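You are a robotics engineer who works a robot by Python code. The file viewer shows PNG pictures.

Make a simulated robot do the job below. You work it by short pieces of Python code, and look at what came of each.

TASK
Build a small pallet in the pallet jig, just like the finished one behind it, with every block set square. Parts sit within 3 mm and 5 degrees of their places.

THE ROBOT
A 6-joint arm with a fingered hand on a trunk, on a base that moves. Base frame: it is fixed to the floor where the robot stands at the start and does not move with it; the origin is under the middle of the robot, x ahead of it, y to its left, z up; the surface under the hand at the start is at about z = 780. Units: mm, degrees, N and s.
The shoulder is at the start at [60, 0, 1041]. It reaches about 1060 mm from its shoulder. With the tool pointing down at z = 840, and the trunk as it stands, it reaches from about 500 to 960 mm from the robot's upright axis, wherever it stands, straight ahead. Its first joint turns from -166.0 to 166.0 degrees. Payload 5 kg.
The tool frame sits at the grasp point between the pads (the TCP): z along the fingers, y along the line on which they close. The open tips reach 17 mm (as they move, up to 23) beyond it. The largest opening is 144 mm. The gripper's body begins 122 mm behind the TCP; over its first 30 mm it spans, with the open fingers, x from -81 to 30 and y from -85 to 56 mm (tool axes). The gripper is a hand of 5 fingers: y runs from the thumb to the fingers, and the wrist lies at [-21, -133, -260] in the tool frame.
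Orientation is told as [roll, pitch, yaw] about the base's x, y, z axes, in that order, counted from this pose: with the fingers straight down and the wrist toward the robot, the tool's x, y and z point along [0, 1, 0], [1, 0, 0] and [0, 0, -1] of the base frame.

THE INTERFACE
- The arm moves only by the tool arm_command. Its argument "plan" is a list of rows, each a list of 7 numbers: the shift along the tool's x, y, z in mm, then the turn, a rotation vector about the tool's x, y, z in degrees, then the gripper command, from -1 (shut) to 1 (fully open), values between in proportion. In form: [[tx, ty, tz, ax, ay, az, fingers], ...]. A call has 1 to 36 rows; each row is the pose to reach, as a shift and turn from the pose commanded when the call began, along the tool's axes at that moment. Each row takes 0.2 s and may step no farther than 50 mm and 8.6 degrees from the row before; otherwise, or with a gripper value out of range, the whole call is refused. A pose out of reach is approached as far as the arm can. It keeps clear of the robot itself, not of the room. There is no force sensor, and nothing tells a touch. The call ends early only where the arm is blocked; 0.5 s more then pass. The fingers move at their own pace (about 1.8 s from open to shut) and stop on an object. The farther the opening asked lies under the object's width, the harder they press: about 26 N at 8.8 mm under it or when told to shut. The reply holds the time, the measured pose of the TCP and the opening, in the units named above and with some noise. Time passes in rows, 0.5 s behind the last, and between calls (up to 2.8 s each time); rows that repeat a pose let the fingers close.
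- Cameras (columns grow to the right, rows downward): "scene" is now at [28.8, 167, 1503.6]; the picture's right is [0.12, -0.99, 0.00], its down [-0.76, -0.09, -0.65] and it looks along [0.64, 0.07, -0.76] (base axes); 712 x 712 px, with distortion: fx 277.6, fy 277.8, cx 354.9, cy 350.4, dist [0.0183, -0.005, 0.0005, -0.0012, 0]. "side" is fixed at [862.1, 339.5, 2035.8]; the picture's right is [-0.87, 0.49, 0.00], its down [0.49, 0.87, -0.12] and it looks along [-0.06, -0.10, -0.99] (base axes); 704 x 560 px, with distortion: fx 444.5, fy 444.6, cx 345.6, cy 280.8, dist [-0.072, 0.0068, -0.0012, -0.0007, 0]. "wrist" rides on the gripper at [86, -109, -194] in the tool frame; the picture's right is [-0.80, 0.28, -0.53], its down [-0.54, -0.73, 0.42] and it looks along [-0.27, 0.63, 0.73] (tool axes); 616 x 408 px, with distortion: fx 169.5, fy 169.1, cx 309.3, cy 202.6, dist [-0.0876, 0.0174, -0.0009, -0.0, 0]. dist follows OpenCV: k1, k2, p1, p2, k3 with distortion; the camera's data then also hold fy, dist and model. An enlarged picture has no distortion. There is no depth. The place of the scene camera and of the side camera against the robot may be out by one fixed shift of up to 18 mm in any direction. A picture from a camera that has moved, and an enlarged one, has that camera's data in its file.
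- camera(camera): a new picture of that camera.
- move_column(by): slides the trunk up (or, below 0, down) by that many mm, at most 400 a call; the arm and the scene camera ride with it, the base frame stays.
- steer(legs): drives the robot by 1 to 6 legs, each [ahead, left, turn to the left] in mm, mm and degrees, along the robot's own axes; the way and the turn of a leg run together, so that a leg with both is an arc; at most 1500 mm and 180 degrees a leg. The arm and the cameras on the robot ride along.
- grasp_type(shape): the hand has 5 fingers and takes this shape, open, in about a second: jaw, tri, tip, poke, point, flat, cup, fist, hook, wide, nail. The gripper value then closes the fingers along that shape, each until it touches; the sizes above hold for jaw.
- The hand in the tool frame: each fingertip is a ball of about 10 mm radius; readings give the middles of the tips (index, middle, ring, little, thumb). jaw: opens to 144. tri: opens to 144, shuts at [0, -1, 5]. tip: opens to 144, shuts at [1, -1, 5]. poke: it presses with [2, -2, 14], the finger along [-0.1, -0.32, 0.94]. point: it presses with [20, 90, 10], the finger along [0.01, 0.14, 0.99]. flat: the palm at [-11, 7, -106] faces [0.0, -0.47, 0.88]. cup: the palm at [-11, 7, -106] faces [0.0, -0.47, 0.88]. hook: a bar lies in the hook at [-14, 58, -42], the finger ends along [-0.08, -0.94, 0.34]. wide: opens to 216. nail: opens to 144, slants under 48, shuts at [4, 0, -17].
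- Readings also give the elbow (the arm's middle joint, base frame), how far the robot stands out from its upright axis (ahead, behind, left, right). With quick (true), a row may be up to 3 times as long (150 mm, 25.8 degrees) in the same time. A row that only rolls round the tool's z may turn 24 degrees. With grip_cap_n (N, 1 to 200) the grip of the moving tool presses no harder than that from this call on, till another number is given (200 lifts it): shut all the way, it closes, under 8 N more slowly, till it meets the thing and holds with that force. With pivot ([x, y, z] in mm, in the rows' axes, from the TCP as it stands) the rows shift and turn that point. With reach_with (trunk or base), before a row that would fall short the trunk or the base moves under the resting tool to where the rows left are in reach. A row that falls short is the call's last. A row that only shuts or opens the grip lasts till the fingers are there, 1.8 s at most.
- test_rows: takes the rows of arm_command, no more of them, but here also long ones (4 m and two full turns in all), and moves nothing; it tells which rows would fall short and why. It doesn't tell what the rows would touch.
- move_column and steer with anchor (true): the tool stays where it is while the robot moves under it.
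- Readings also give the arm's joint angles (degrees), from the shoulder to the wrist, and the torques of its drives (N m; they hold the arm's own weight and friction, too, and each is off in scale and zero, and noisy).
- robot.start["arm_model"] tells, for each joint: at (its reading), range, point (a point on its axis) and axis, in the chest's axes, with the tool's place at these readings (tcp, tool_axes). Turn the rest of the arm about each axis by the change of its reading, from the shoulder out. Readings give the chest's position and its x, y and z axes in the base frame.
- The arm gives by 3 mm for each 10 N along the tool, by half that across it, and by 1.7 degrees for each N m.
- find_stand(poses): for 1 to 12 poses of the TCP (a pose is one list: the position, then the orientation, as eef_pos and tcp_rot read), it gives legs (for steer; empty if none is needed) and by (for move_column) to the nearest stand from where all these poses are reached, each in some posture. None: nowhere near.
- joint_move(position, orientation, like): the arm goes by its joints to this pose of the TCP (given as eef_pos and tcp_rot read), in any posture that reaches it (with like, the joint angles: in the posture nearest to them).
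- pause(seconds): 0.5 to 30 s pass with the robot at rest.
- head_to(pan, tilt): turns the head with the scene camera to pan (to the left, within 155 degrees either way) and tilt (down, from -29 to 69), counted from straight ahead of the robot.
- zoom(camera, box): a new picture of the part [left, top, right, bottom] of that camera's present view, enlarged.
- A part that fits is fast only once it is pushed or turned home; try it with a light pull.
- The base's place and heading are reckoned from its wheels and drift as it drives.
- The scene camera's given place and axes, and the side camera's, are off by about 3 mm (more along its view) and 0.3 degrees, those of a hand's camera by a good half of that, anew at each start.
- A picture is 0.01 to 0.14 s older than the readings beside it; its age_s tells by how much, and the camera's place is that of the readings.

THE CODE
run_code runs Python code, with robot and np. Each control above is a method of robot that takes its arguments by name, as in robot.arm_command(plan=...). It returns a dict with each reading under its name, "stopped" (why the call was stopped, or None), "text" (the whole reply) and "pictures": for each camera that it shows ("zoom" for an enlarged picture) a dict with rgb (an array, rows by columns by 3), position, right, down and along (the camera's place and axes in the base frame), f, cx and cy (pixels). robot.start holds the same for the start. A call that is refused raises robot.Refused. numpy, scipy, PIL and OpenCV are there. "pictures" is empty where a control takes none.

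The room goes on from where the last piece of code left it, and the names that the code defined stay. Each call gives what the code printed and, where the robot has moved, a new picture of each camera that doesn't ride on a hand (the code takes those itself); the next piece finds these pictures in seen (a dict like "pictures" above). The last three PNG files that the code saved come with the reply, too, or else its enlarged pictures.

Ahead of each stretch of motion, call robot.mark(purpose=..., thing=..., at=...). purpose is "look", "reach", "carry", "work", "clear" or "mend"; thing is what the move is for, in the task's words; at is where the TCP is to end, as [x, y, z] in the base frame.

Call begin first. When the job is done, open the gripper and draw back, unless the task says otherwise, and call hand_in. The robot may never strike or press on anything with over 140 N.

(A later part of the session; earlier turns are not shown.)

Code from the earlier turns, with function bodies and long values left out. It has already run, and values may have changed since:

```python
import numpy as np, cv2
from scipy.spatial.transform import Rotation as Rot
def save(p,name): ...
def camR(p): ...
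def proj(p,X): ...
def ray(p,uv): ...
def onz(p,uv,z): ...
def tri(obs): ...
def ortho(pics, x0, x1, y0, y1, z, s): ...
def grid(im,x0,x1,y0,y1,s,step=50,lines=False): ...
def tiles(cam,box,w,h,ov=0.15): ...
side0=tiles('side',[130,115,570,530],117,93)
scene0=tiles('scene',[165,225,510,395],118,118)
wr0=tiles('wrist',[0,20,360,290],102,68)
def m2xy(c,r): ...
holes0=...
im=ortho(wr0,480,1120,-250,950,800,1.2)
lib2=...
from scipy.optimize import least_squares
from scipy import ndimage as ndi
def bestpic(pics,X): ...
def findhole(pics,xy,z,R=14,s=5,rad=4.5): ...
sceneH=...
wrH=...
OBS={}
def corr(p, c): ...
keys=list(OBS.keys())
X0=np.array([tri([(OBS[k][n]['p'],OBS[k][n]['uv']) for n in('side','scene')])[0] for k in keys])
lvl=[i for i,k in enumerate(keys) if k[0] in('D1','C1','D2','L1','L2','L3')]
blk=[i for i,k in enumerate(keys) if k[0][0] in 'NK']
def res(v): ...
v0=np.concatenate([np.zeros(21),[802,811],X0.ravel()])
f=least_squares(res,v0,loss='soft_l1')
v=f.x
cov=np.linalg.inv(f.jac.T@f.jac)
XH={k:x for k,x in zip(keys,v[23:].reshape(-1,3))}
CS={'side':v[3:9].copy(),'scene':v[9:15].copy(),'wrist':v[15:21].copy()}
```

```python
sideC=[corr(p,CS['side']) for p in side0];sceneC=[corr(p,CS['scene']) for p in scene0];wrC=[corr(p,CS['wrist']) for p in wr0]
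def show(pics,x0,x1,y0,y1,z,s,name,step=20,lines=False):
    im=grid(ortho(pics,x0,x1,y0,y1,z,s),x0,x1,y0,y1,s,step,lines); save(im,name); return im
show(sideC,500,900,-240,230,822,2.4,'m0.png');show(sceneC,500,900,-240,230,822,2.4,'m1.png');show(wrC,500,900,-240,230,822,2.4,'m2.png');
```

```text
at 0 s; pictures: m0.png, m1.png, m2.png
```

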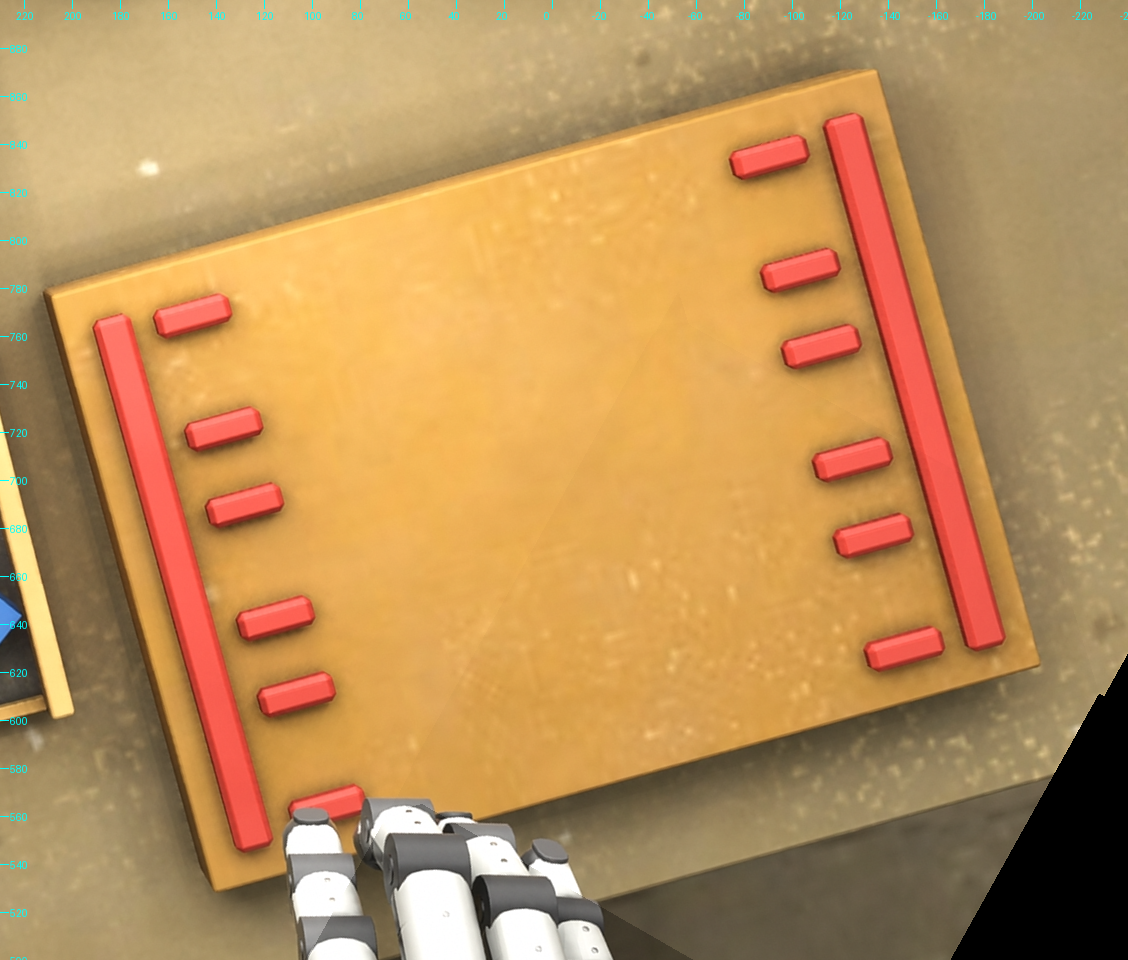

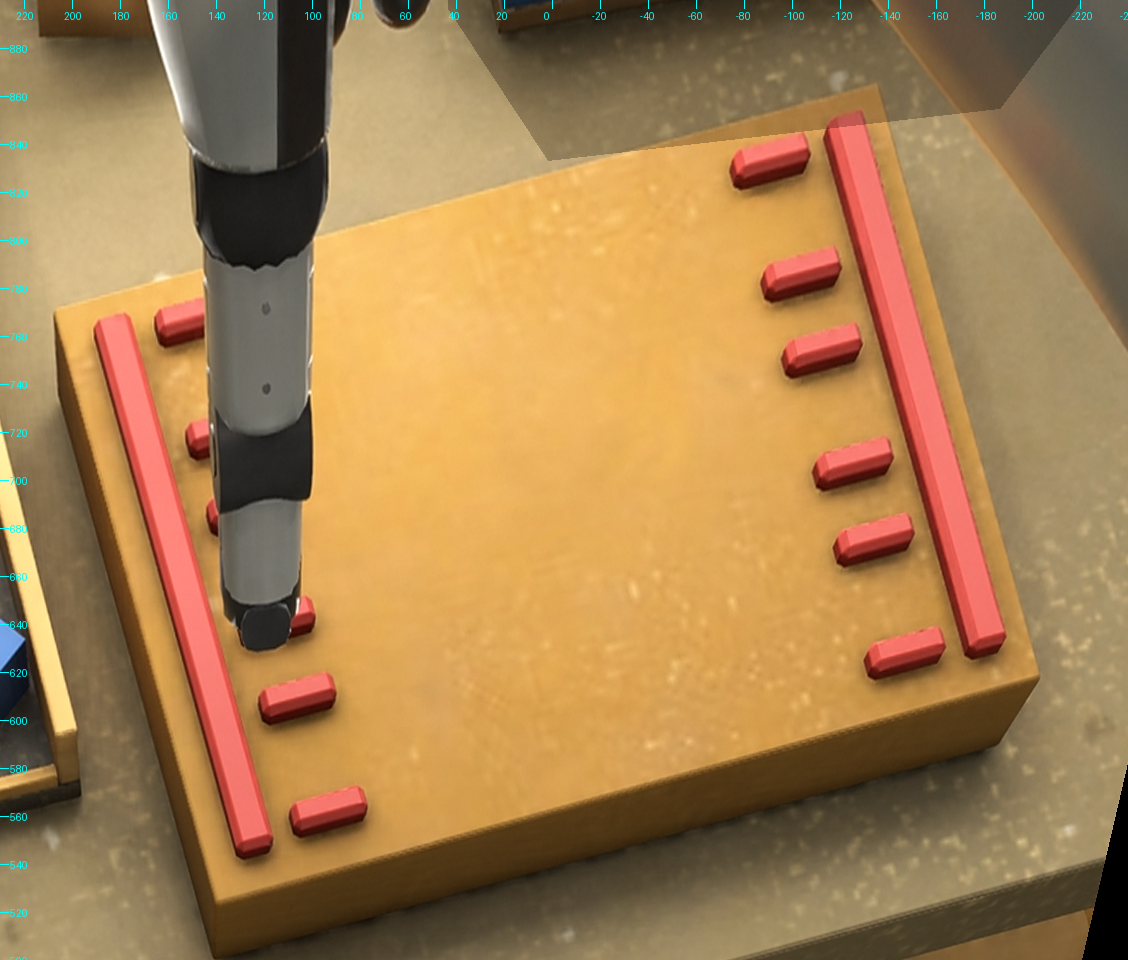

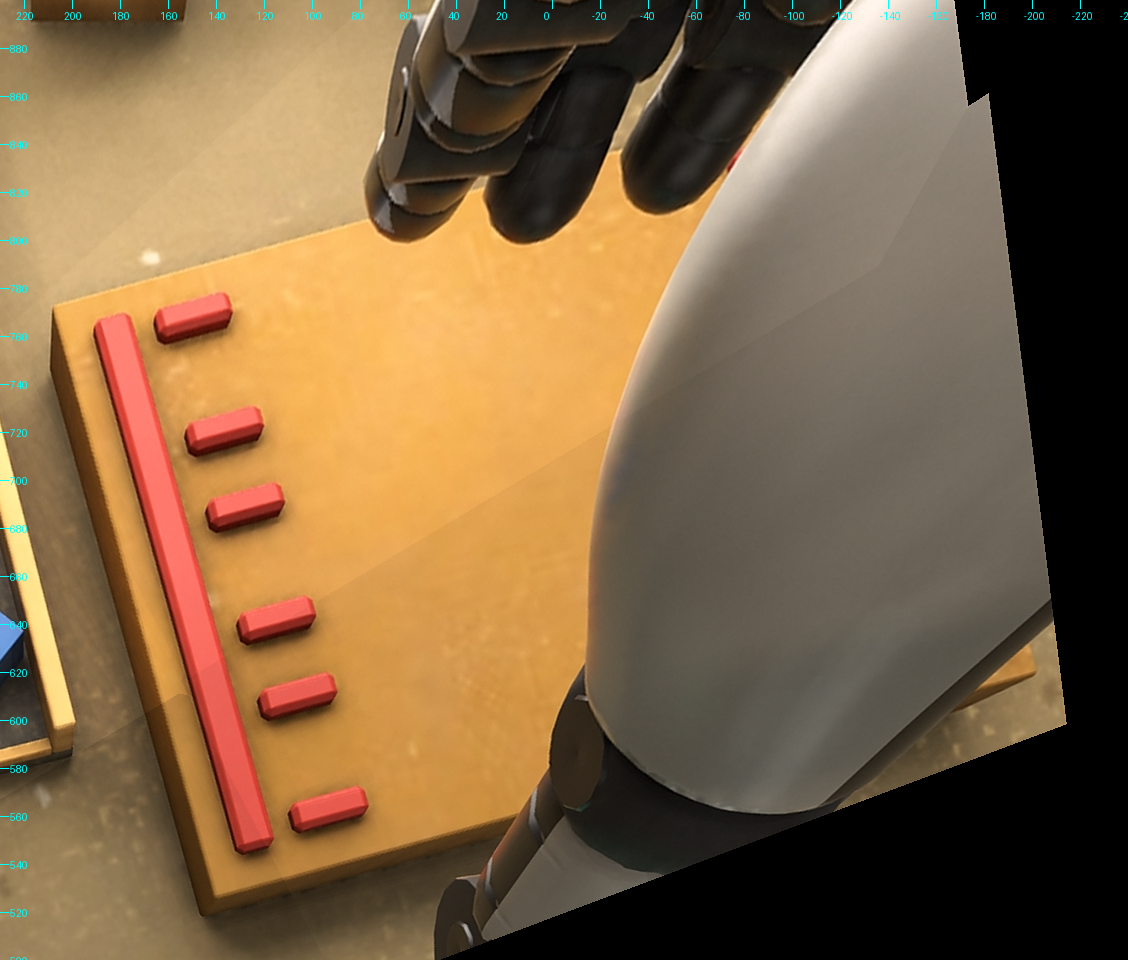

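```python
lib3=r'''
def Rz(a):
    a=np.radians(a);return np.array([[np.cos(a),-np.sin(a),0],[np.sin(a),np.cos(a),0],[0,0,1]])
def reframe(p,o,yaw):
    R=Rz(yaw).T;q=dict(p);q['position']=R@(np.asarray(p['position'])-np.array([o[0],o[1],0]))
    for k in('right','down','along'):q[k]=R@np.asarray(p[k])
    return q
def corr(p,c):
    R=Rot.from_rotvec(np.radians(c[3:6])).as_matrix()
    q=dict(p); q['position']=np.asarray(p['position'])+c[:3]
    for k in('right','down','along'): q[k]=R@np.asarray(p[k])
    return q
def view(pics,o,yaw,u0,u1,v0,v1,z,s,step=10,lines=False):
    return grid(ortho([reframe(p,o,yaw) for p in pics],u0,u1,v0,v1,z,s),u0,u1,v0,v1,s,step,lines)
'''
open('lib3.py','w').write(lib3);exec(lib3)
im=ortho(sideC,500,900,-240,230,821,4).astype(float)
m=(im[...,0]>120)&(im[...,1]<0.58*im[...,0])&(im[...,2]>0.62*im[...,1])
lab,n=ndi.label(ndi.binary_opening(m,iterations=2));C=[]
for i in range(1,n+1):
    r,c=np.nonzero(ndi.binary_fill_holes(lab==i))
    if len(r)>2000:
        P=np.stack([900-r/4,230-c/4],1);w,V=np.linalg.eigh(np.cov(P.T));C.append(P.mean(0));print(P.mean(0).round(2),len(r)/16,np.sqrt(12*w).round(1),np.degrees(np.arctan(V[1,1]/V[0,1])).round(2))
```

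```text
[ 741.19 -151.43] 3731.0 [ 16.3 229.3] 15.4
[834.82 -90.99] 372.25 [11.8 30.8] -74.99
[ 787.6 -103.9] 375.625 [11.9 30.8] -75.24
[768.68 149.6 ] 365.1875 [11.8 30.3] -74.11
[657.13 153.7 ] 3565.4375 [ 15.5 229.3] 15.34
[ 755.78 -112.66] 382.1875 [12.  31.1] -75.29
[721.38 136.76] 365.75 [11.8 30.3] -74.55
[ 708.7  -125.67] 383.375 [12.2 30.8] -74.93
[689.67 127.99] 366.125 [11.8 30.4] -74.2
[ 676.89 -134.27] 390.8125 [12.4 30.9] -75.67
[642.46 115.11] 376.4375 [12.2 30.3] -74.36
[ 629.85 -147.17] 396.9375 [12.6 30.7] -75.61
[610.68 106.4 ] 376.6875 [12.2 30.2] -74.6
[565.55  90.41] 272.875 [11.6 26.8] -87.24
at 0 s; pictures: none, as the robot has not moved
```

```python
JO=np.array([699.15,1.17]);JY=15.38
a=view(sideC,[800,750],14,-190,190,-130,140,805.2,3,20);b=view(sceneC,[800,750],14,-190,230,-130,140,805.2,3,20)
save(a,'m0.png');save(b,'m1.png')
p=robot.zoom(camera='scene',box=[405,265,465,315])['pictures']['zoom'];save(p,'m2.png')
```

```text
at 0 s; pictures: m0.png, m1.png, m2.png
```

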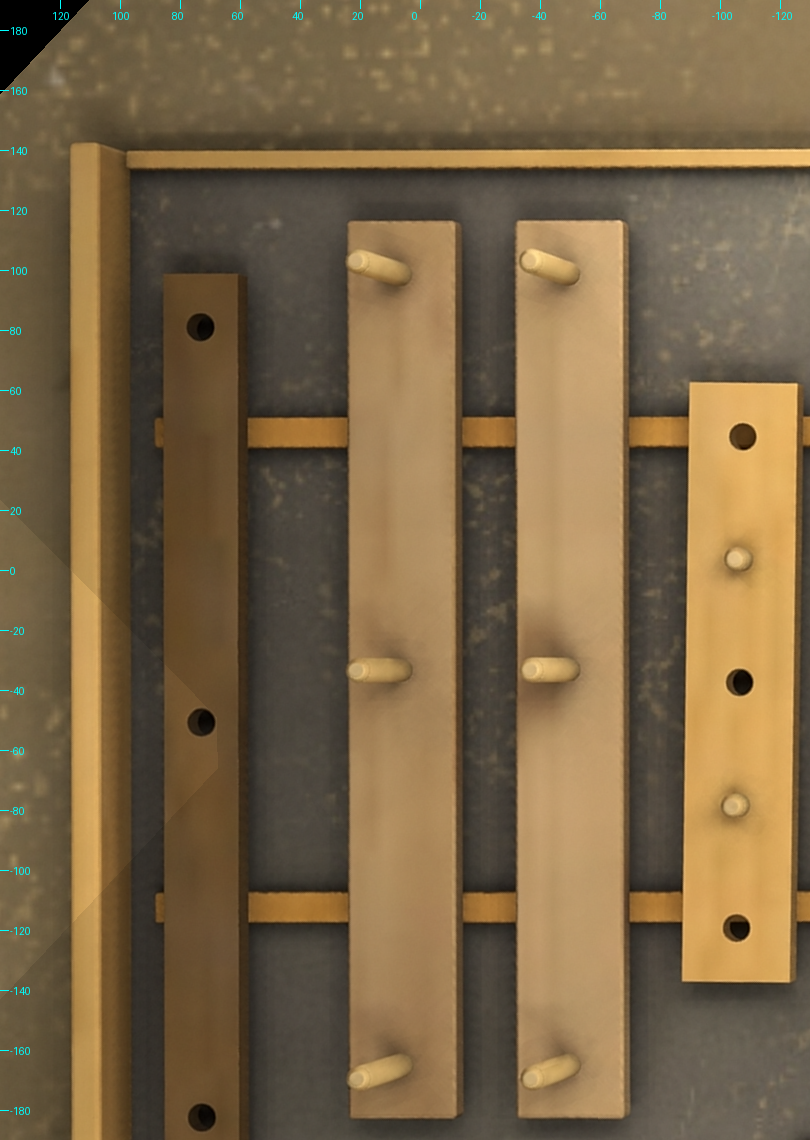

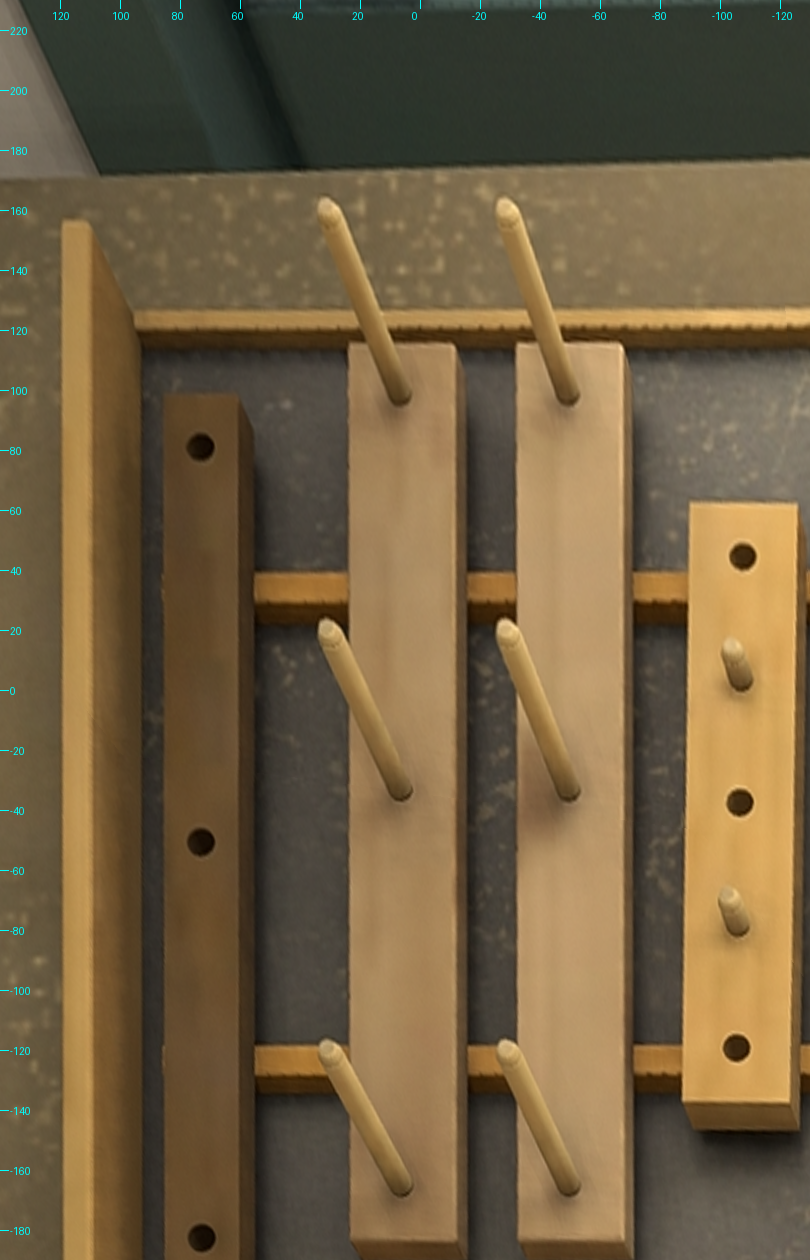

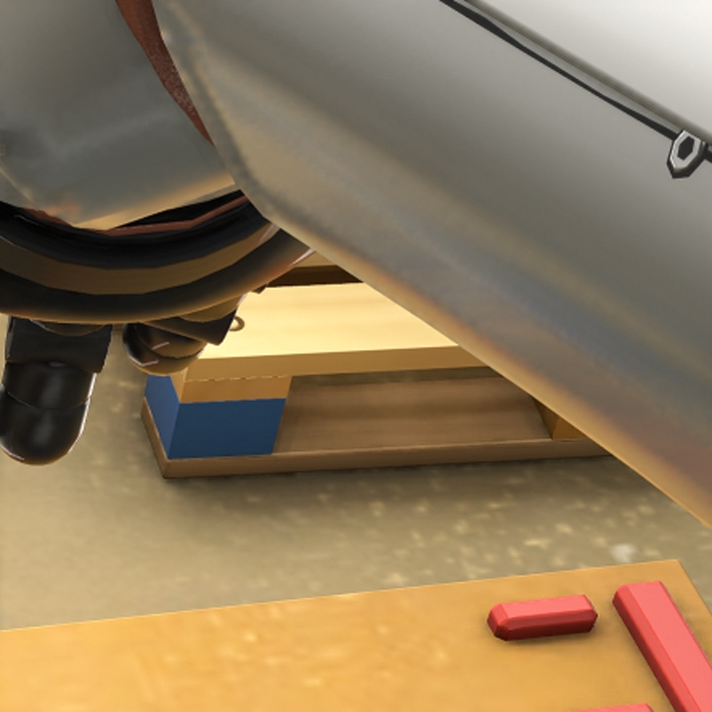

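```python
def vw(c,r,o,yaw,u1,v1,z,s): 
    X=Rz(yaw)@np.array([u1-r/s,v1-c/s,z]);X[:2]+=o;return X
def tri2(Xa,pa,Xb,pb):
    A=bestpic(pa,Xa)[0];B=bestpic(pb,Xb)[0]
    return tri([(A,proj(A,Xa)),(B,proj(B,Xb))])
def t2(a,b,nm):
    X,e=tri2(vw(*a,[800,750],14,190,140,805.2,3),sideC,vw(*b,[800,750],14,230,140,805.2,3),sceneC);print(nm,X.round(1),np.round(e,1));return X
t2((357,261),(326,207),'tip');t2((357,670),(326,628),'tip');t2((357,1078),(327,1048),'tip')
t2((530,261),(505,207),'tip');t2((531,669),(505,628),'tip');t2((532,1078),(505,1047),'tip')
t2((736,559),(731,646),'stub')
t2((71,143),(62,221),'wall top');t2((682,981),(682,1101),'C1 top corner');t2((798,983),(800,1131),'C1 bottom corner')
t2((300,417),(300,573),'rail far edge');t2((300,151),(300,310),'rim')
a=view(sideC,[630,290],14,-80,90,-120,110,813,4,20);b=view(sceneC,[630,290],14,-80,90,-120,110,813,4,20);c=view(wrC,[630,290],14,-80,90,-120,110,813,4,20)
save(a,'m0.png');save(b,'m1.png');save(c,'m2.png')
```

```text
tip [894.  779.9 847. ] [0.2 0.2]
tip [766.2 748.2 846.8] [0.2 0.2]
tip [638.7 716.3 846.6] [0.1 0.1]
tip [907.5 725.7 847. ] [0. 0.]
tip [780.  693.9 846.6] [0.2 0.2]
tip [652.3 661.8 846.9] [0.3 0.3]
stub [829.3 646.7 813.9] [0.2 0.2]
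wall top [909.6 892.6 815.6] [0. 0.]
C1 top corner [688.2 632.1 805.2] [0. 0.]
C1 bottom corner [695.7 596.3 797. ] [0.2 0.2]
rail far edge [839.1 805.8 795.5] [1. 1.]
rim [925.9 827.7 795.1] [1.1 1.1]
at 0 s; pictures: m0.png, m1.png, m2.png
```

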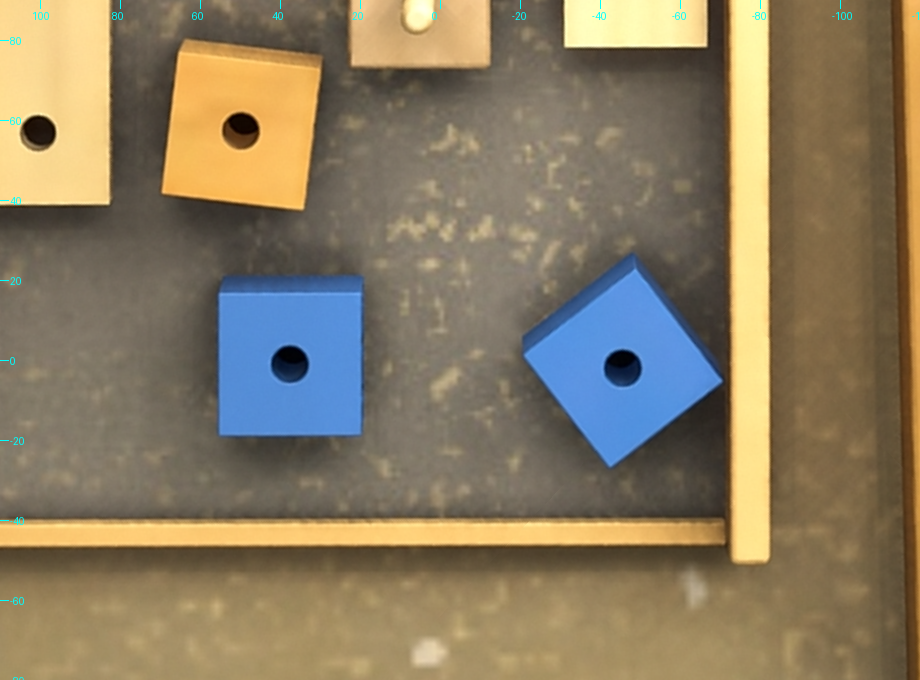

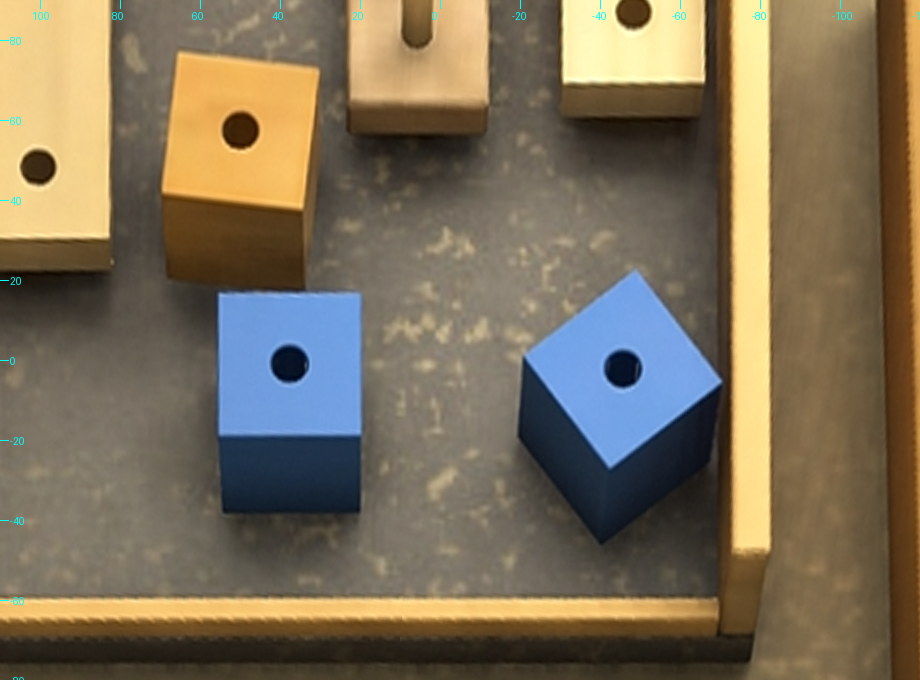

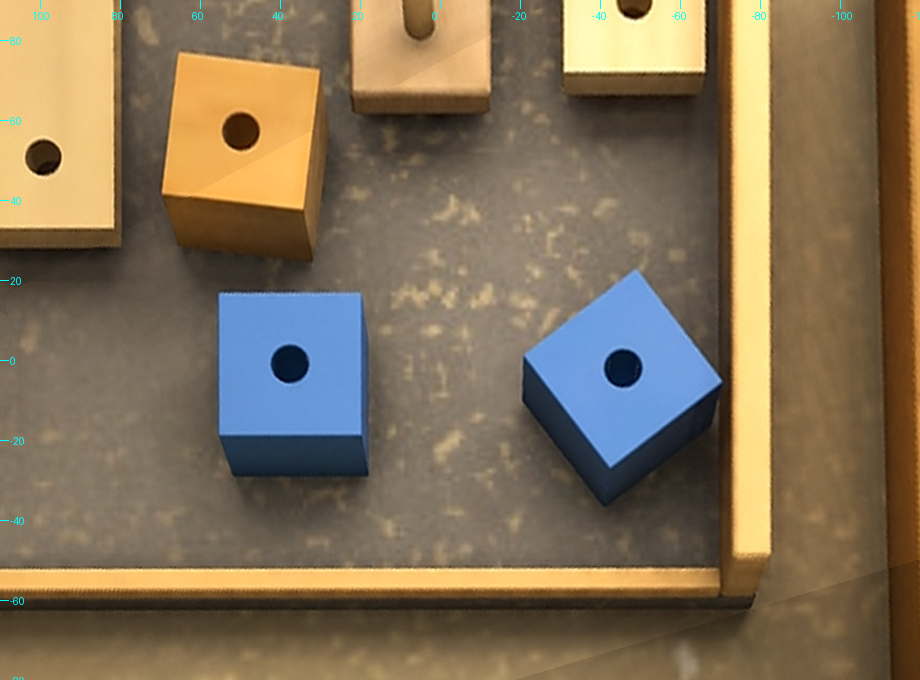

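```python
lib4=r'''
AM=robot.start['arm_model']
JI=[0,1,3,4,5,6]
AQ=np.array(AM['at'])[JI];AP=np.array(AM['point'])[JI];AA=np.array(AM['axis'])[JI];AA=AA/np.linalg.norm(AA,axis=1,keepdims=True);AR=np.array(AM['range'])[JI]
def orth(R):
    U,S,Vt=np.linalg.svd(R);return U@Vt
AT=np.array(AM['tcp']);ATR=orth(np.array(AM['tool_axes']).T)
R0=np.array([[0,1,0],[1,0,0],[0,0,-1]],float).T
def rpy2R(r): return Rot.from_euler('xyz',r,degrees=True).as_matrix()@R0
def R2rpy(R): return Rot.from_matrix(R@R0.T).as_euler('xyz',degrees=True)
def rod(a,t):
    K=np.array([[0,-a[2],a[1]],[a[2],0,-a[0]],[-a[1],a[0],0]]);return np.eye(3)+np.sin(t)*K+(1-np.cos(t))*K@K
def fk(q):
    R=np.eye(3);t=np.zeros(3);ps=[];ax=[]
    for i in range(6):
        ps.append(R@AP[i]+t);ax.append(R@AA[i])
        Ri=rod(AA[i],np.radians(q[i]-AQ[i]));t=t+R@(AP[i]-Ri@AP[i]);R=R@Ri
    return R@AT+t,R@ATR,np.array(ps),np.array(ax)
def ik(P,R,q0,n=60):
    q=np.array(q0,float)
    for it in range(n):
        p,Rr,ps,ax=fk(q);e=np.concatenate([P-p,300*Rot.from_matrix(R@Rr.T).as_rotvec()])
        J=np.vstack([np.cross(ax,p-ps).T,300*ax.T])
        if np.linalg.norm(e)<0.05:break
        dq=np.degrees(J.T@np.linalg.solve(J@J.T+9*np.eye(6),e));m=np.abs(dq).max()
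        q=np.clip(q+dq*min(1,15/m),AR[:,0],AR[:,1])
    return q,np.linalg.norm(e),np.linalg.svd(J)[1][-1]
'''
open('lib4.py','w').write(lib4);exec(lib4)
TY=14.1
def tab(X): return Rz(-TY)[:2,:2]@np.asarray(X)[:2]
def jig(u,v,z=0): return np.array([JO[0],JO[1],z])+Rz(JY)@np.array([u,v,0])
for n in ['D1','D2','L1','L2','L3','C1','C2','C3']:print(n,tab(XH[(n,1)]).round(0))
for n in holes0:
    if n[0] in'NK':print(n,tab(XH[(n,0)]).round(0))
print('jig',tab(JO))
# reach map: distance x relative yaw
for ch in (1040,940,1140):
  print('chest',ch)
  for ry in (-120,-90,-60,-30,0,30,60,90,120):
    s='';q=AQ.copy()
    q,e,sv=ik(np.array([650,0,830-ch]),rpy2R([0,0,ry/2]),q);q,e,sv=ik(np.array([650,0,830-ch]),rpy2R([0,0,ry]),q);qm=q.copy();out={}
    for rr in (np.arange(650,399,-50),np.arange(700,1001,50)):
        q=qm.copy()
        for r in rr:
            q,e,sv=ik(np.array([r,0,830-ch]),rpy2R([0,0,ry]),q);out[r]='%4d'%sv if e<0.5 else '   -'
    print('%5d'%ry,' '.join(out[r] for r in sorted(out)),qm.round(0))
print(sorted(out))
```

```text
D1 [908. 606.]
D2 [926. 373.]
L1 [821. 279.]
L2 [869. 229.]
L3 [909.  79.]
C1 [921. 426.]
C2 [756. 326.]
C3 [709. 496.]
N1 [1069.  284.]
N2 [1067.  208.]
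N3 [920. 328.]
N4 [739. 178.]
N5 [658. 479.]
K1 [925. 182.]
K2 [681. 165.]
K3 [680.  82.]
K4 [659. 414.]
jig [ 678.37104905 -169.18868523]
chest 1040
 -120  133  126  118  109   98   84   65   33    -    -    -    -    - [-11.  45.  75. -60. 105. 107.]
  -90  132  128  124  119  112  104   93   77   53    -    -    -    - [-13.  35.  92. -62.  80. 100.]
  -60    -   98   98   98   98   98   97   93   84   66   19    -    - [-12.  26. 107. -66.  55.  94.]
  -30    -    -   48   48   49   52   56   61   67   71   63    8    - [ -6.  20. 117. -68.  28.  82.]
    0    -    -    4    4    8   15   24   34   47   63   73   32    - [  3.  18. 119.  12.   7. -18.]
   30    -   58   56   56   57   60   63   68   73   72   50    -    - [ 10.  23. 112.  50.  31. -96.]
   60  106  107  106  106  105  103   99   90   73   38    -    -    - [  13.   31.   99.   33.   58. -121.]
   90  136  133  127  120  112  101   86   63    -    -    -    -    - [  12.   41.   82.   14.   84. -144.]
  120    -    -  119  109   97   80   53    -    -    -    -    -    - [   9.   50.   66.   -7.  108. -170.]
chest 940
 -120  132  124  114  104   91   76   54   12    -    -    -    -    - [-11.  39.  71. -67. 118.  95.]
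  -90  142  134  127  119  111  100   88   70   41    -    -    -    - [-13.  28.  88. -64.  92.  89.]
  -60  114  118  118  116  113  108  102   93   80   58    -    -    - [-12.  17. 103. -62.  65.  79.]
  -30    -   69   69   70   71   73   77   80   82   77   57    -    - [ -6.  10. 113. -51.  38.  57.]
    0    -   37   36   38   41   47   54   63   74   86   64    -    - [  3.   9. 114.  -1.  23. -12.]
   30    -   76   77   77   78   81   84   86   84   71   36    -    - [ 10.  14. 108.  31.  41. -80.]
   60  114  121  126  123  117  110  101   88   67    8    -    -    - [  13.   23.   95.   24.   68. -114.]
   90  134  133  128  120  111   98   81   53    -    -    -    -    - [  12.   34.   78.    8.   95. -142.]
  120    -    -    -  105   91    -    -    -    -    -    -    -    - [   9.   45.   61.  -14.  122. -172.]
chest 1140
 -120  126  122  117  109   99   86   67   35    -    -    -    -    - [-11.  54.  75. -56.  94. 115.]
  -90  110  112  112  111  108  102   93   78   54    -    -    -    - [-13.  45.  92. -62.  71. 111.]
  -60    -   76   78   80   83   85   87   86   81   66   20    -    - [-12.  37. 107. -73.  47. 109.]
  -30    -    -   47   45   42   41   42   45   51   58   59    8    - [ -6.  32. 117. -96.  24. 114.]
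    0    -    -   44   36   27   17    5    8    -    -    -    -    - [  3.  31. 119. -11.  -8.  13.]
   30    -   53   51   49   47   47   49   53   59   63   49    -    - [  10.   35.  112.   75.   27. -121.]
   60   84   85   86   88   90   91   91   86   72   38    -    -    - [  13.   41.   99.   43.   51. -130.]
   90  121  121  119  115  109  100   86   63    -    -    -    -    - [  12.   50.   82.   20.   75. -147.]
  120    -    -    -  109   97   81   54    -    -    -    -    -    - [   9.   59.   66.   -2.   98. -170.]
[np.int64(400), np.int64(450), np.int64(500), np.int64(550), np.int64(600), np.int64(650), np.int64(700), np.int64(750), np.int64(800), np.int64(850), np.int64(900), np.int64(950), np.int64(1000)]
at 0 s; pictures: none, as the robot has not moved
```

```python
sc=corr(robot.start['pictures']['scene'],CS['scene']);sd=corr(robot.start['pictures']['side'],CS['side'])
for nm,uv,z in [('top L',(108,436),782),('top R',(549,377),782),('foot L',(222,503),0),('foot R',(478,459),0)]:
    X=onz(sc,np.array(uv),z);print(nm,X.round(),tab(X).round())
for uv in [(291,68),(618,387),(122,224)]:
    X=onz(sd,np.array(uv),782);print(X.round(),tab(X).round())
print('red',tri([(sc,(382,234)),(sd,(238,316))]),'yellow',tri([(sc,(381,247)),(sd,(272,298))]))
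p=robot.zoom(camera='scene',box=[150,360,560,620])['pictures']['zoom'];save(p,'m0.png')
p=robot.zoom(camera='side',box=[370,0,700,260])['pictures']['zoom'];save(p,'m1.png')
```

```text
top L [271. 858. 782.] [472. 767.]
top R [ 606. -379.  782.] [ 495. -515.]
foot L [274. 839.   0.] [470. 747.]
foot R [ 629. -421.    0.] [ 507. -562.]
[ 627. -436.  782.] [ 502. -575.]
[271. 860. 782.] [472. 768.]
[1289. -250.  782.] [1189. -557.]
red (array([1075.41118543,  182.74690409,  976.63629168]), [0.23944687523054273, 0.2394468752305274]) yellow (array([984.67770636, 182.63315618, 973.47914783]), [1.1019730567138175, 1.1019730567138348])
at 0 s; pictures: m0.png, m1.png
```

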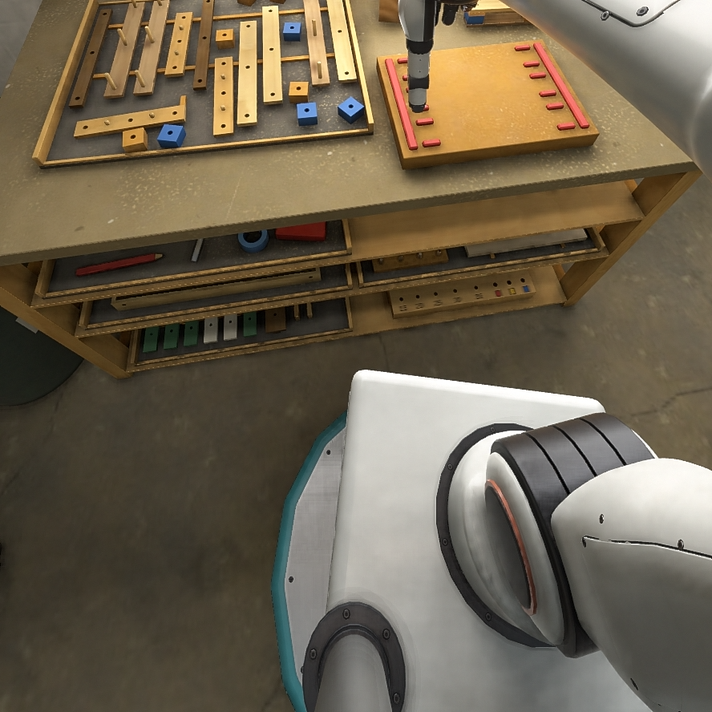

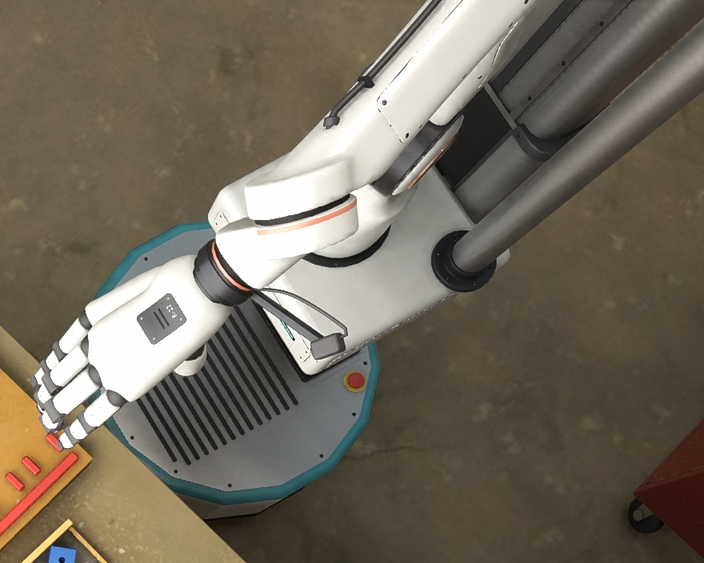

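```python
lib5=r'''
def fitrect(pics,c,yaw,L,W,z,s=5,sides='FBLR',rng=2.5,seg=None):
    """edge fit of a rectangle (L along yaw, W across) on plane z; returns centre, yaw, L, W"""
    for it in range(2):
        m=8;u0,u1,v0,v1=-L/2-m,L/2+m,-W/2-m,W/2+m
        im=ortho([reframe(p,c,yaw) for p in pics],u0,u1,v0,v1,z,s).astype(float)
        ims=[ndi.gaussian_filter(im[...,k],1.2) for k in range(3)]
        rows=[];t=np.arange(-rng,rng+.01,0.05)
        for sd in sides:
            ext=(W if sd in'FB' else L)/2-3
            for a in np.linspace(-ext,ext,15 if ext<40 else 60):
                if seg and sd in 'LR' and not(seg[0]<a<seg[1]):continue
                if sd=='F':U,V=L/2+t,a+0*t
                if sd=='B':U,V=-L/2-t,a+0*t
                if sd=='L':U,V=a+0*t,W/2+t
                if sd=='R':U,V=a+0*t,-W/2-t
                g=np.sqrt(sum(np.gradient(ndi.map_coordinates(k,[(u1-U)*s,(v1-V)*s],order=1))**2 for k in ims))
                i=g.argmax();w=np.clip(g-0.6*g[i],0,None)*(abs(t-t[i])<0.8)
                if w.sum()>0:rows.append((sd,a,(t*w).sum()/w.sum()))
        def rf(q):
            du,dv,th,dl,dw=q;th=np.radians(th)
            return [ {'F':du-th*a+dl/2,'B':-du+th*a+dl/2,'L':dv+th*a+dw/2,'R':-dv-th*a+dw/2}[sd]-e for sd,a,e in rows]+[dl*.05,dw*.05,du*.001,dv*.001]
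        f=least_squares(rf,np.zeros(5),loss='cauchy',f_scale=0.15)
        c=np.array(c[:2])+Rz(yaw)[:2,:2]@f.x[:2];yaw=yaw+f.x[2]
    return c,yaw,L+f.x[3],W+f.x[4],float(np.median(np.abs(f.fun)))
def blockyaw(pics,c,z,s=4):
    im=ortho(pics,c[0]-30,c[0]+30,c[1]-30,c[1]+30,z,s).astype(float)
    g=np.sqrt(sum(ndi.gaussian_gradient_magnitude(im[...,k],1.5)**2 for k in range(3)))
    best=[]
    for y in np.arange(-45,45,0.5):
        a=np.linspace(-15,15,16);P=np.concatenate([np.stack([a*0+17.8,a,0*a],1)@Rz(y+k).T for k in(0,90,180,270)])
        best.append(np.sqrt(ndi.map_coordinates(g,[(30-P[:,0])*s,(30-P[:,1])*s],order=1)).sum())
    return np.arange(-45,45,0.5)[np.argmax(best)]
'''
open('lib5.py','w').write(lib5);exec(lib5)
PART={}
for n in holes0:
    if n[0] in 'NK':
        c=XH[(n,0)];y=blockyaw(sideC,c,813);r=fitrect(sideC,c,y,35.7,35.7,813,rng=1.0)
        print(n,c[:2].round(1),y,r[0].round(1),np.round(r[1:],2));PART[n]=dict(c=c.copy(),yaw=r[1])
    else:
        d=XH[(n,0)]-XH[(n,2)];PART[n]=dict(c=XH[(n,1)].copy(),yaw=np.degrees(np.arctan2(d[1],d[0])),pitch=np.degrees(np.arcsin(d[2]/np.linalg.norm(d))))
for n,c in [('B1',vw(402,670,[800,750],14,190,140,805.2,3)),('B2',vw(570,670,[800,750],14,190,140,805.2,3)),('B3',np.array([844,348,805.2]))]:
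    r=fitrect(sideC,c,14.1,299,35.5,805.2,rng=2.5);print(n,r);PART[n]=dict(c=np.array([*r[0],805.2]),yaw=r[1],pitch=0)
print(fitrect(sideC,PART['D1']['c'],14.1,300,25.5,805.2,rng=1),fitrect(sideC,PART['L2']['c'],14.1,300,36,805.2,rng=1))
save(view(sideC,[0,0],TY,620,1120,20,660,805.2,2,50),'m0.png')
```

```text
N1 [967.5 535.4] -17.5 [967.5 535.4] [-1.745e+01  3.586e+01  3.581e+01  2.000e-02]
N2 [984.7 461.6] -12.0 [984.6 461.6] [-1.219e+01  3.583e+01  3.601e+01  2.000e-02]
N3 [812.4 542.6] 14.5 [812.4 542.6] [1.437e+01 3.583e+01 3.576e+01 1.000e-02]
N4 [673.6 352.3] 7.0 [673.6 352.2] [7.190e+00 3.586e+01 3.588e+01 2.000e-02]
N5 [521.5 625. ] 22.5 [521.6 625. ] [2.250e+01 3.574e+01 3.582e+01 2.000e-02]
K1 [853.  401.9] 5.5 [853.1 401.8] [5.570e+00 3.576e+01 3.562e+01 2.000e-02]
K2 [620.  326.3] 14.5 [620.1 326.3] [1.413e+01 3.570e+01 3.557e+01 3.000e-02]
K3 [639.1 245.2] -38.5 [639.2 245.3] [-3.848e+01  3.558e+01  3.573e+01  2.000e-02]
K4 [538.3 562.3] -0.5 [538.4 562.3] [-5.700e-01  3.583e+01  3.564e+01  2.000e-02]
B1 (array([766.487788  , 747.83311969]), np.float64(14.09526016171722), np.float64(299.098338324087), np.float64(35.51169439262327), 0.028441050607774257)
B2 (array([780.1450607 , 693.59519461]), np.float64(14.082066713877602), np.float64(299.1265782284432), np.float64(35.457222778683935), 0.03761283489397803)
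B3 (array([843.74960986, 349.01600408]), np.float64(14.161416519005218), np.float64(299.10996959012544), np.float64(35.401547063060086), 0.06638978323681875)
(array([733.2024499 , 808.67585679]), np.float64(14.09704627067647), np.float64(299.09397599983475), np.float64(24.785253397610315), 0.029044431322832992) (array([787.37623081, 433.87867957]), np.float64(14.075115211864421), np.float64(299.8411985417516), np.float64(36.07827015995047), 0.05367737239127122)
at 0 s; pictures: m0.png
```

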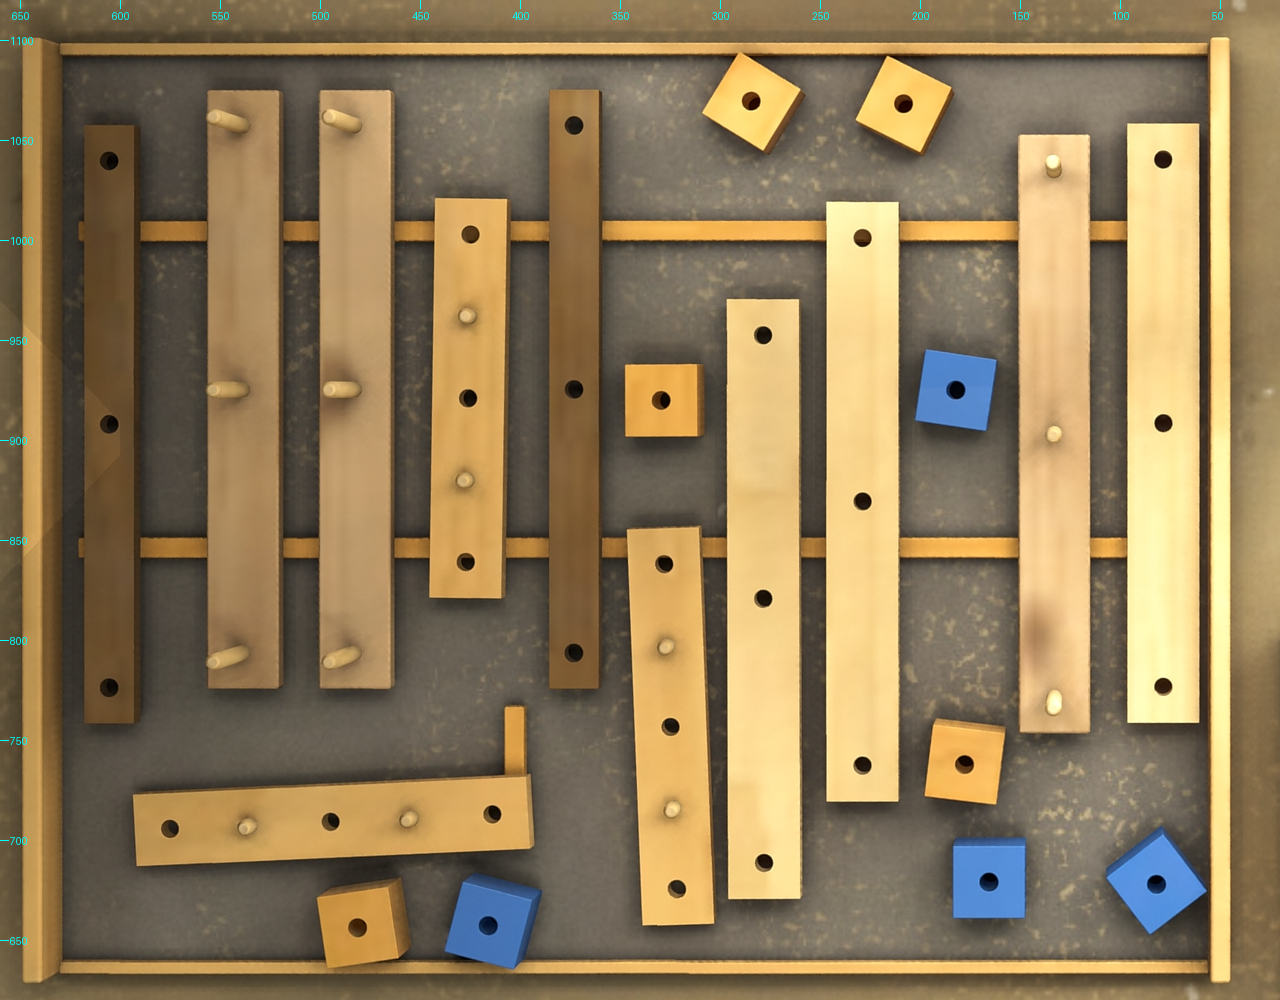

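```python
def T(u,v,z=0): return Rz(TY)@np.array([u,v,z])
def seed(P,R):
    az=np.degrees(np.arctan2(P[1],P[0]-60));yaw=R2rpy(R)[2];ry=(yaw-az+180)%360-180
    tb={-120:[-11,39,71,-67,118,95],-90:[-13,28,88,-64,92,89],-60:[-12,17,103,-62,65,79],-30:[-6,10,113,-51,38,57],0:[3,9,114,-1,23,-12],30:[10,14,108,31,41,-80],60:[13,23,95,24,68,-114],90:[12,34,78,8,95,-142],120:[9,45,61,-14,122,-170]}
    k=sorted(tb);q=np.array([np.interp(ry,k,[tb[a][j] for a in k]) for j in range(6)]);q[0]-=az;return q
def reach(P,yaw,base,hd,ch,tilt=0):
    Rb=Rz(hd);p=Rb.T@(np.array(P)-np.array([base[0],base[1],ch]));R=Rb.T@rpy2R([0,0,yaw])
    if tilt: R=R@Rot.from_euler('y',tilt,degrees=True).as_matrix()
    q,e,sv=ik(p,R,seed(p,R),40);return (sv if e<0.5 else -e),q
G={'B1':(T(910,538,815),104),'B2':(T(910,482,815),104),'B3+':(T(872,133,815),104),'B3-':(T(872,133,815),-76),'C1+':(T(921,426,815),104),'C1-':(T(921,426,815),-76),'D1':(T(880,606,815),104),'D2+':(T(890,373,815),104),'D2-':(T(890,373,815),-76),
'L3+':(T(890,79,815),104),'L3-':(T(890,79,815),-76),'N1':(T(1069,284,820),-17.5),'N2':(T(1067,208,820),-12),'K3':(T(680,82,815),-38.5),'N5':(T(658,479,815),112),
'jFL':(jig(-82,132,840),JY),'jFR':(jig(-82,-132,840),JY),'jBR':(jig(82,-132,890),JY),'jCR':(jig(0,-132,890),JY-90),'jCL':(jig(0,132,890),JY-90),'jF':(jig(-82,0,830),JY)}
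for ch in (1040,990,940):
  for v in (200,250,300):
    b=T(140,v);print(ch,v,' '.join('%s %d'%(k,reach(P,y,b,14,ch)[0]) for k,(P,y) in G.items()))
```

```text
1040 200 B1 28 B2 46 B3+ 65 B3- 87 C1+ 44 C1- -22 D1 39 D2+ 70 D2- 48 L3+ 35 L3- 83 N1 32 N2 50 K3 61 N5 110 jFL 63 jFR 96 jBR 79 jCR 87 jCL 110 jF 82
1040 250 B1 45 B2 53 B3+ 54 B3- 88 C1+ 49 C1- 10 D1 55 D2+ 71 D2- 61 L3+ -6 L3- 83 N1 41 N2 52 K3 52 N5 115 jFL 71 jFR 92 jBR 62 jCR 84 jCL 105 jF 89
1040 300 B1 53 B2 57 B3+ 34 B3- 88 C1+ 50 C1- 40 D1 64 D2+ 69 D2- 70 L3+ -27 L3- 81 N1 45 N2 51 K3 44 N5 119 jFL 80 jFR 82 jBR 18 jCR 80 jCL 99 jF 94
990 200 B1 20 B2 42 B3+ 62 B3- 86 C1+ 39 C1- -27 D1 33 D2+ 68 D2- 44 L3+ 29 L3- 81 N1 24 N2 47 K3 71 N5 115 jFL 73 jFR 100 jBR 77 jCR 92 jCL 116 jF 92
990 250 B1 40 B2 50 B3+ 50 B3- 87 C1+ 45 C1- -2 D1 52 D2+ 69 D2- 58 L3+ -13 L3- 81 N1 36 N2 48 K3 61 N5 120 jFL 82 jFR 93 jBR 56 jCR 87 jCL 111 jF 98
990 300 B1 49 B2 54 B3+ 28 B3- 87 C1+ 46 C1- 35 D1 62 D2+ 67 D2- 67 L3+ -30 L3- 80 N1 41 N2 47 K3 53 N5 123 jFL 90 jFR 80 jBR -7 jCR 80 jCL 106 jF 100
940 200 B1 -4 B2 32 B3+ 57 B3- 83 C1+ 29 C1- -36 D1 19 D2+ 64 D2- 37 L3+ 9 L3- 78 N1 -3 N2 39 K3 81 N5 118 jFL 83 jFR 101 jBR 71 jCR 93 jCL 118 jF 101
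940 250 B1 30 B2 43 B3+ 43 B3- 84 C1+ 36 C1- -12 D1 45 D2+ 64 D2- 52 L3+ -19 L3- 78 N1 23 N2 40 K3 72 N5 122 jFL 92 jFR 92 jBR 46 jCR 87 jCL 114 jF 105
940 300 B1 42 B2 48 B3+ 8 B3- 84 C1+ 38 C1- 26 D1 57 D2+ 63 D2- 62 L3+ -36 L3- 77 N1 31 N2 39 K3 64 N5 124 jFL 100 jFR 77 jBR -20 jCR 77 jCL 110 jF 105
at 0 s; pictures: none, as the robot has not moved
```

```python
robot.mark(purpose='reach',thing='bottom board (stand before the tray and the jig)',at=[553,550,1011])
r=robot.steer(legs=[[0,0,13.9],[141,256,0]]);print(r['text'])
r=robot.move_column(by=-45)
r=robot.grasp_type(shape='tri');print(r['text'])
```

```text
time_s: 2.9
eef_pos: [557.2, 541.9, 1057.4]
tcp_rot: [-0.1, 0.1, 13.8]
gripper_width: 143.8
shape: jaw
fingertips: [[9.3, 81.3, 5.1], [-15.9, 82.2, 6.2], [-39.2, 83.1, 0.0], [-61.1, 80.3, -25.5], [0.3, -83.6, 3.9]]
joint angles: [-18.7, -14.4, 0.0, 120.5, -29.7, 46.3, 16.8]
joint torques: [-1.25, -14.81, 0.86, -17.88, -0.7, -1.99, 0.12]
elbow: [90.6, 274.3, 1392.1]
trunk travel left (down, up): [-450.0, 140.0]
robot x, y, heading: [77.0, 285.1, 13.8]
stands out: [637.0, 319.0, 319.0, 319.0]
chest position: [75.3, 284.9, 1039.9]
chest axes: [[0.9712, 0.2384, -0.0001], [-0.2384, 0.9712, -0.0002], [0.0001, 0.0003, 1.0]]
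head pan, tilt: [6.6, 49.8]
time_s: 5.0
eef_pos: [557.4, 543.5, 1011.7]
tcp_rot: [-0.1, 0.0, 13.8]
gripper_width: 142.2
shape: tri
fingertips: [[12.1, 81.0, 4.6], [-13.3, 81.3, 6.4], [-34.6, -10.1, -74.3], [-51.9, -12.0, -81.0], [0.3, -83.6, 3.9]]
joint angles: [-18.8, -14.5, 0.0, 120.6, -29.8, 46.2, 17.0]
joint torques: [-0.53, -15.34, 0.75, -18.17, -0.62, -1.84, 0.11]
elbow: [92.1, 271.9, 1349.5]
trunk travel left (down, up): [-405.0, 185.0]
robot x, y, heading: [77.0, 285.2, 13.8]
stands out: [637.0, 319.0, 319.0, 319.0]
chest position: [75.1, 285.4, 996.6]
chest axes: [[0.9712, 0.2384, -0.0004], [-0.2384, 0.9712, -0.0007], [0.0002, 0.0007, 1.0]]
head pan, tilt: [6.6, 49.8]
at 5 s; pictures: scene, side
```

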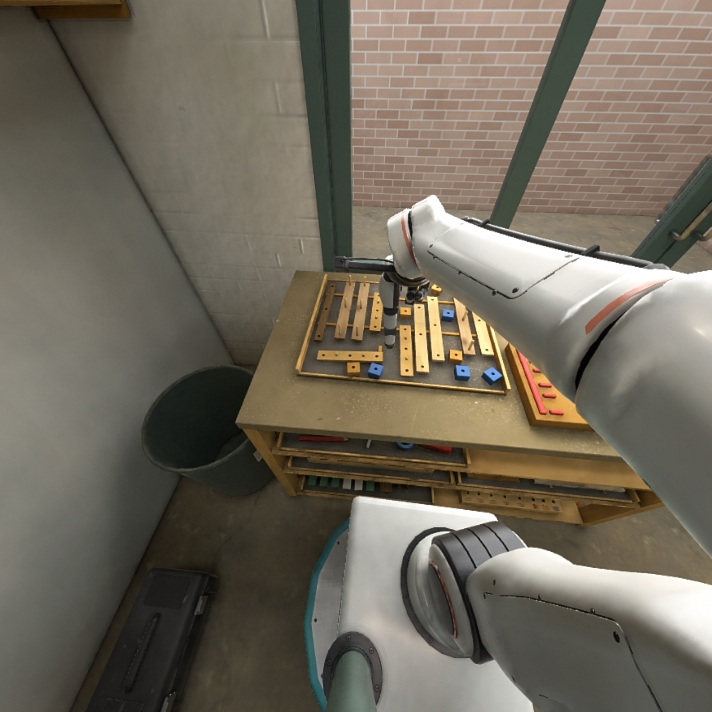

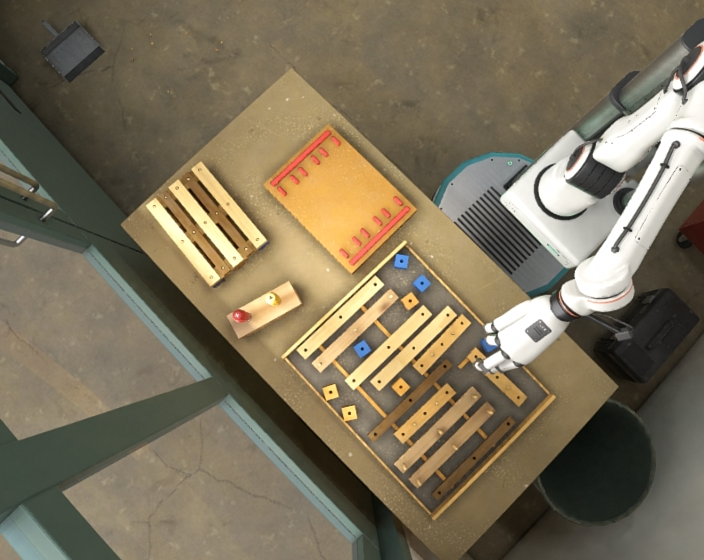

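```python
r=robot.head_to(pan=-18,tilt=48)
print(r['eef_pos'],r['tcp_rot'])
wr1=tiles('wrist',[130,20,400,240],102,68)
print(len(wr1));print([p['position'] for p in wr1[:4]],[p['along'] for p in wr1[:4]])
sc1=tiles('scene',[200,255,470,400],118,118)
print([p['position'] for p in sc1[:4]])
w=robot.camera(camera='wrist');print(w.keys());save(w['pictures']['wrist'],'m2.png')
show(wr1,480,1120,150,950,805.2,1.2,'m0.png',50);show([corr(p,CS['scene']) for p in sc1],480,1120,150,950,805.2,1.2,'m1.png',50);
```

```text
[557.5, 543.6, 1011.5] [-0.1, 0.0, 13.8]
12
[array([ 431.9,  599.7, 1205. ]), array([ 431.9,  599.7, 1205. ]), array([ 431.9,  599.7, 1205. ]), array([ 431.9,  599.7, 1205. ])] [array([ 0.6721, -0.1109, -0.7321]), array([ 0.6721, -0.1109, -0.7321]), array([ 0.6721, -0.1109, -0.7321]), array([ 0.6721, -0.1109, -0.7321])]
[array([  71.2,  416.6, 1462.3]), array([  71.2,  416.6, 1462.3]), array([  71.2,  416.6, 1462.3]), array([  71.2,  416.6, 1462.3])]
dict_keys(['stopped', 'text', 'taken', 'pictures'])
at 6 s; pictures: scene, side, m2.png, m0.png, m1.png
```

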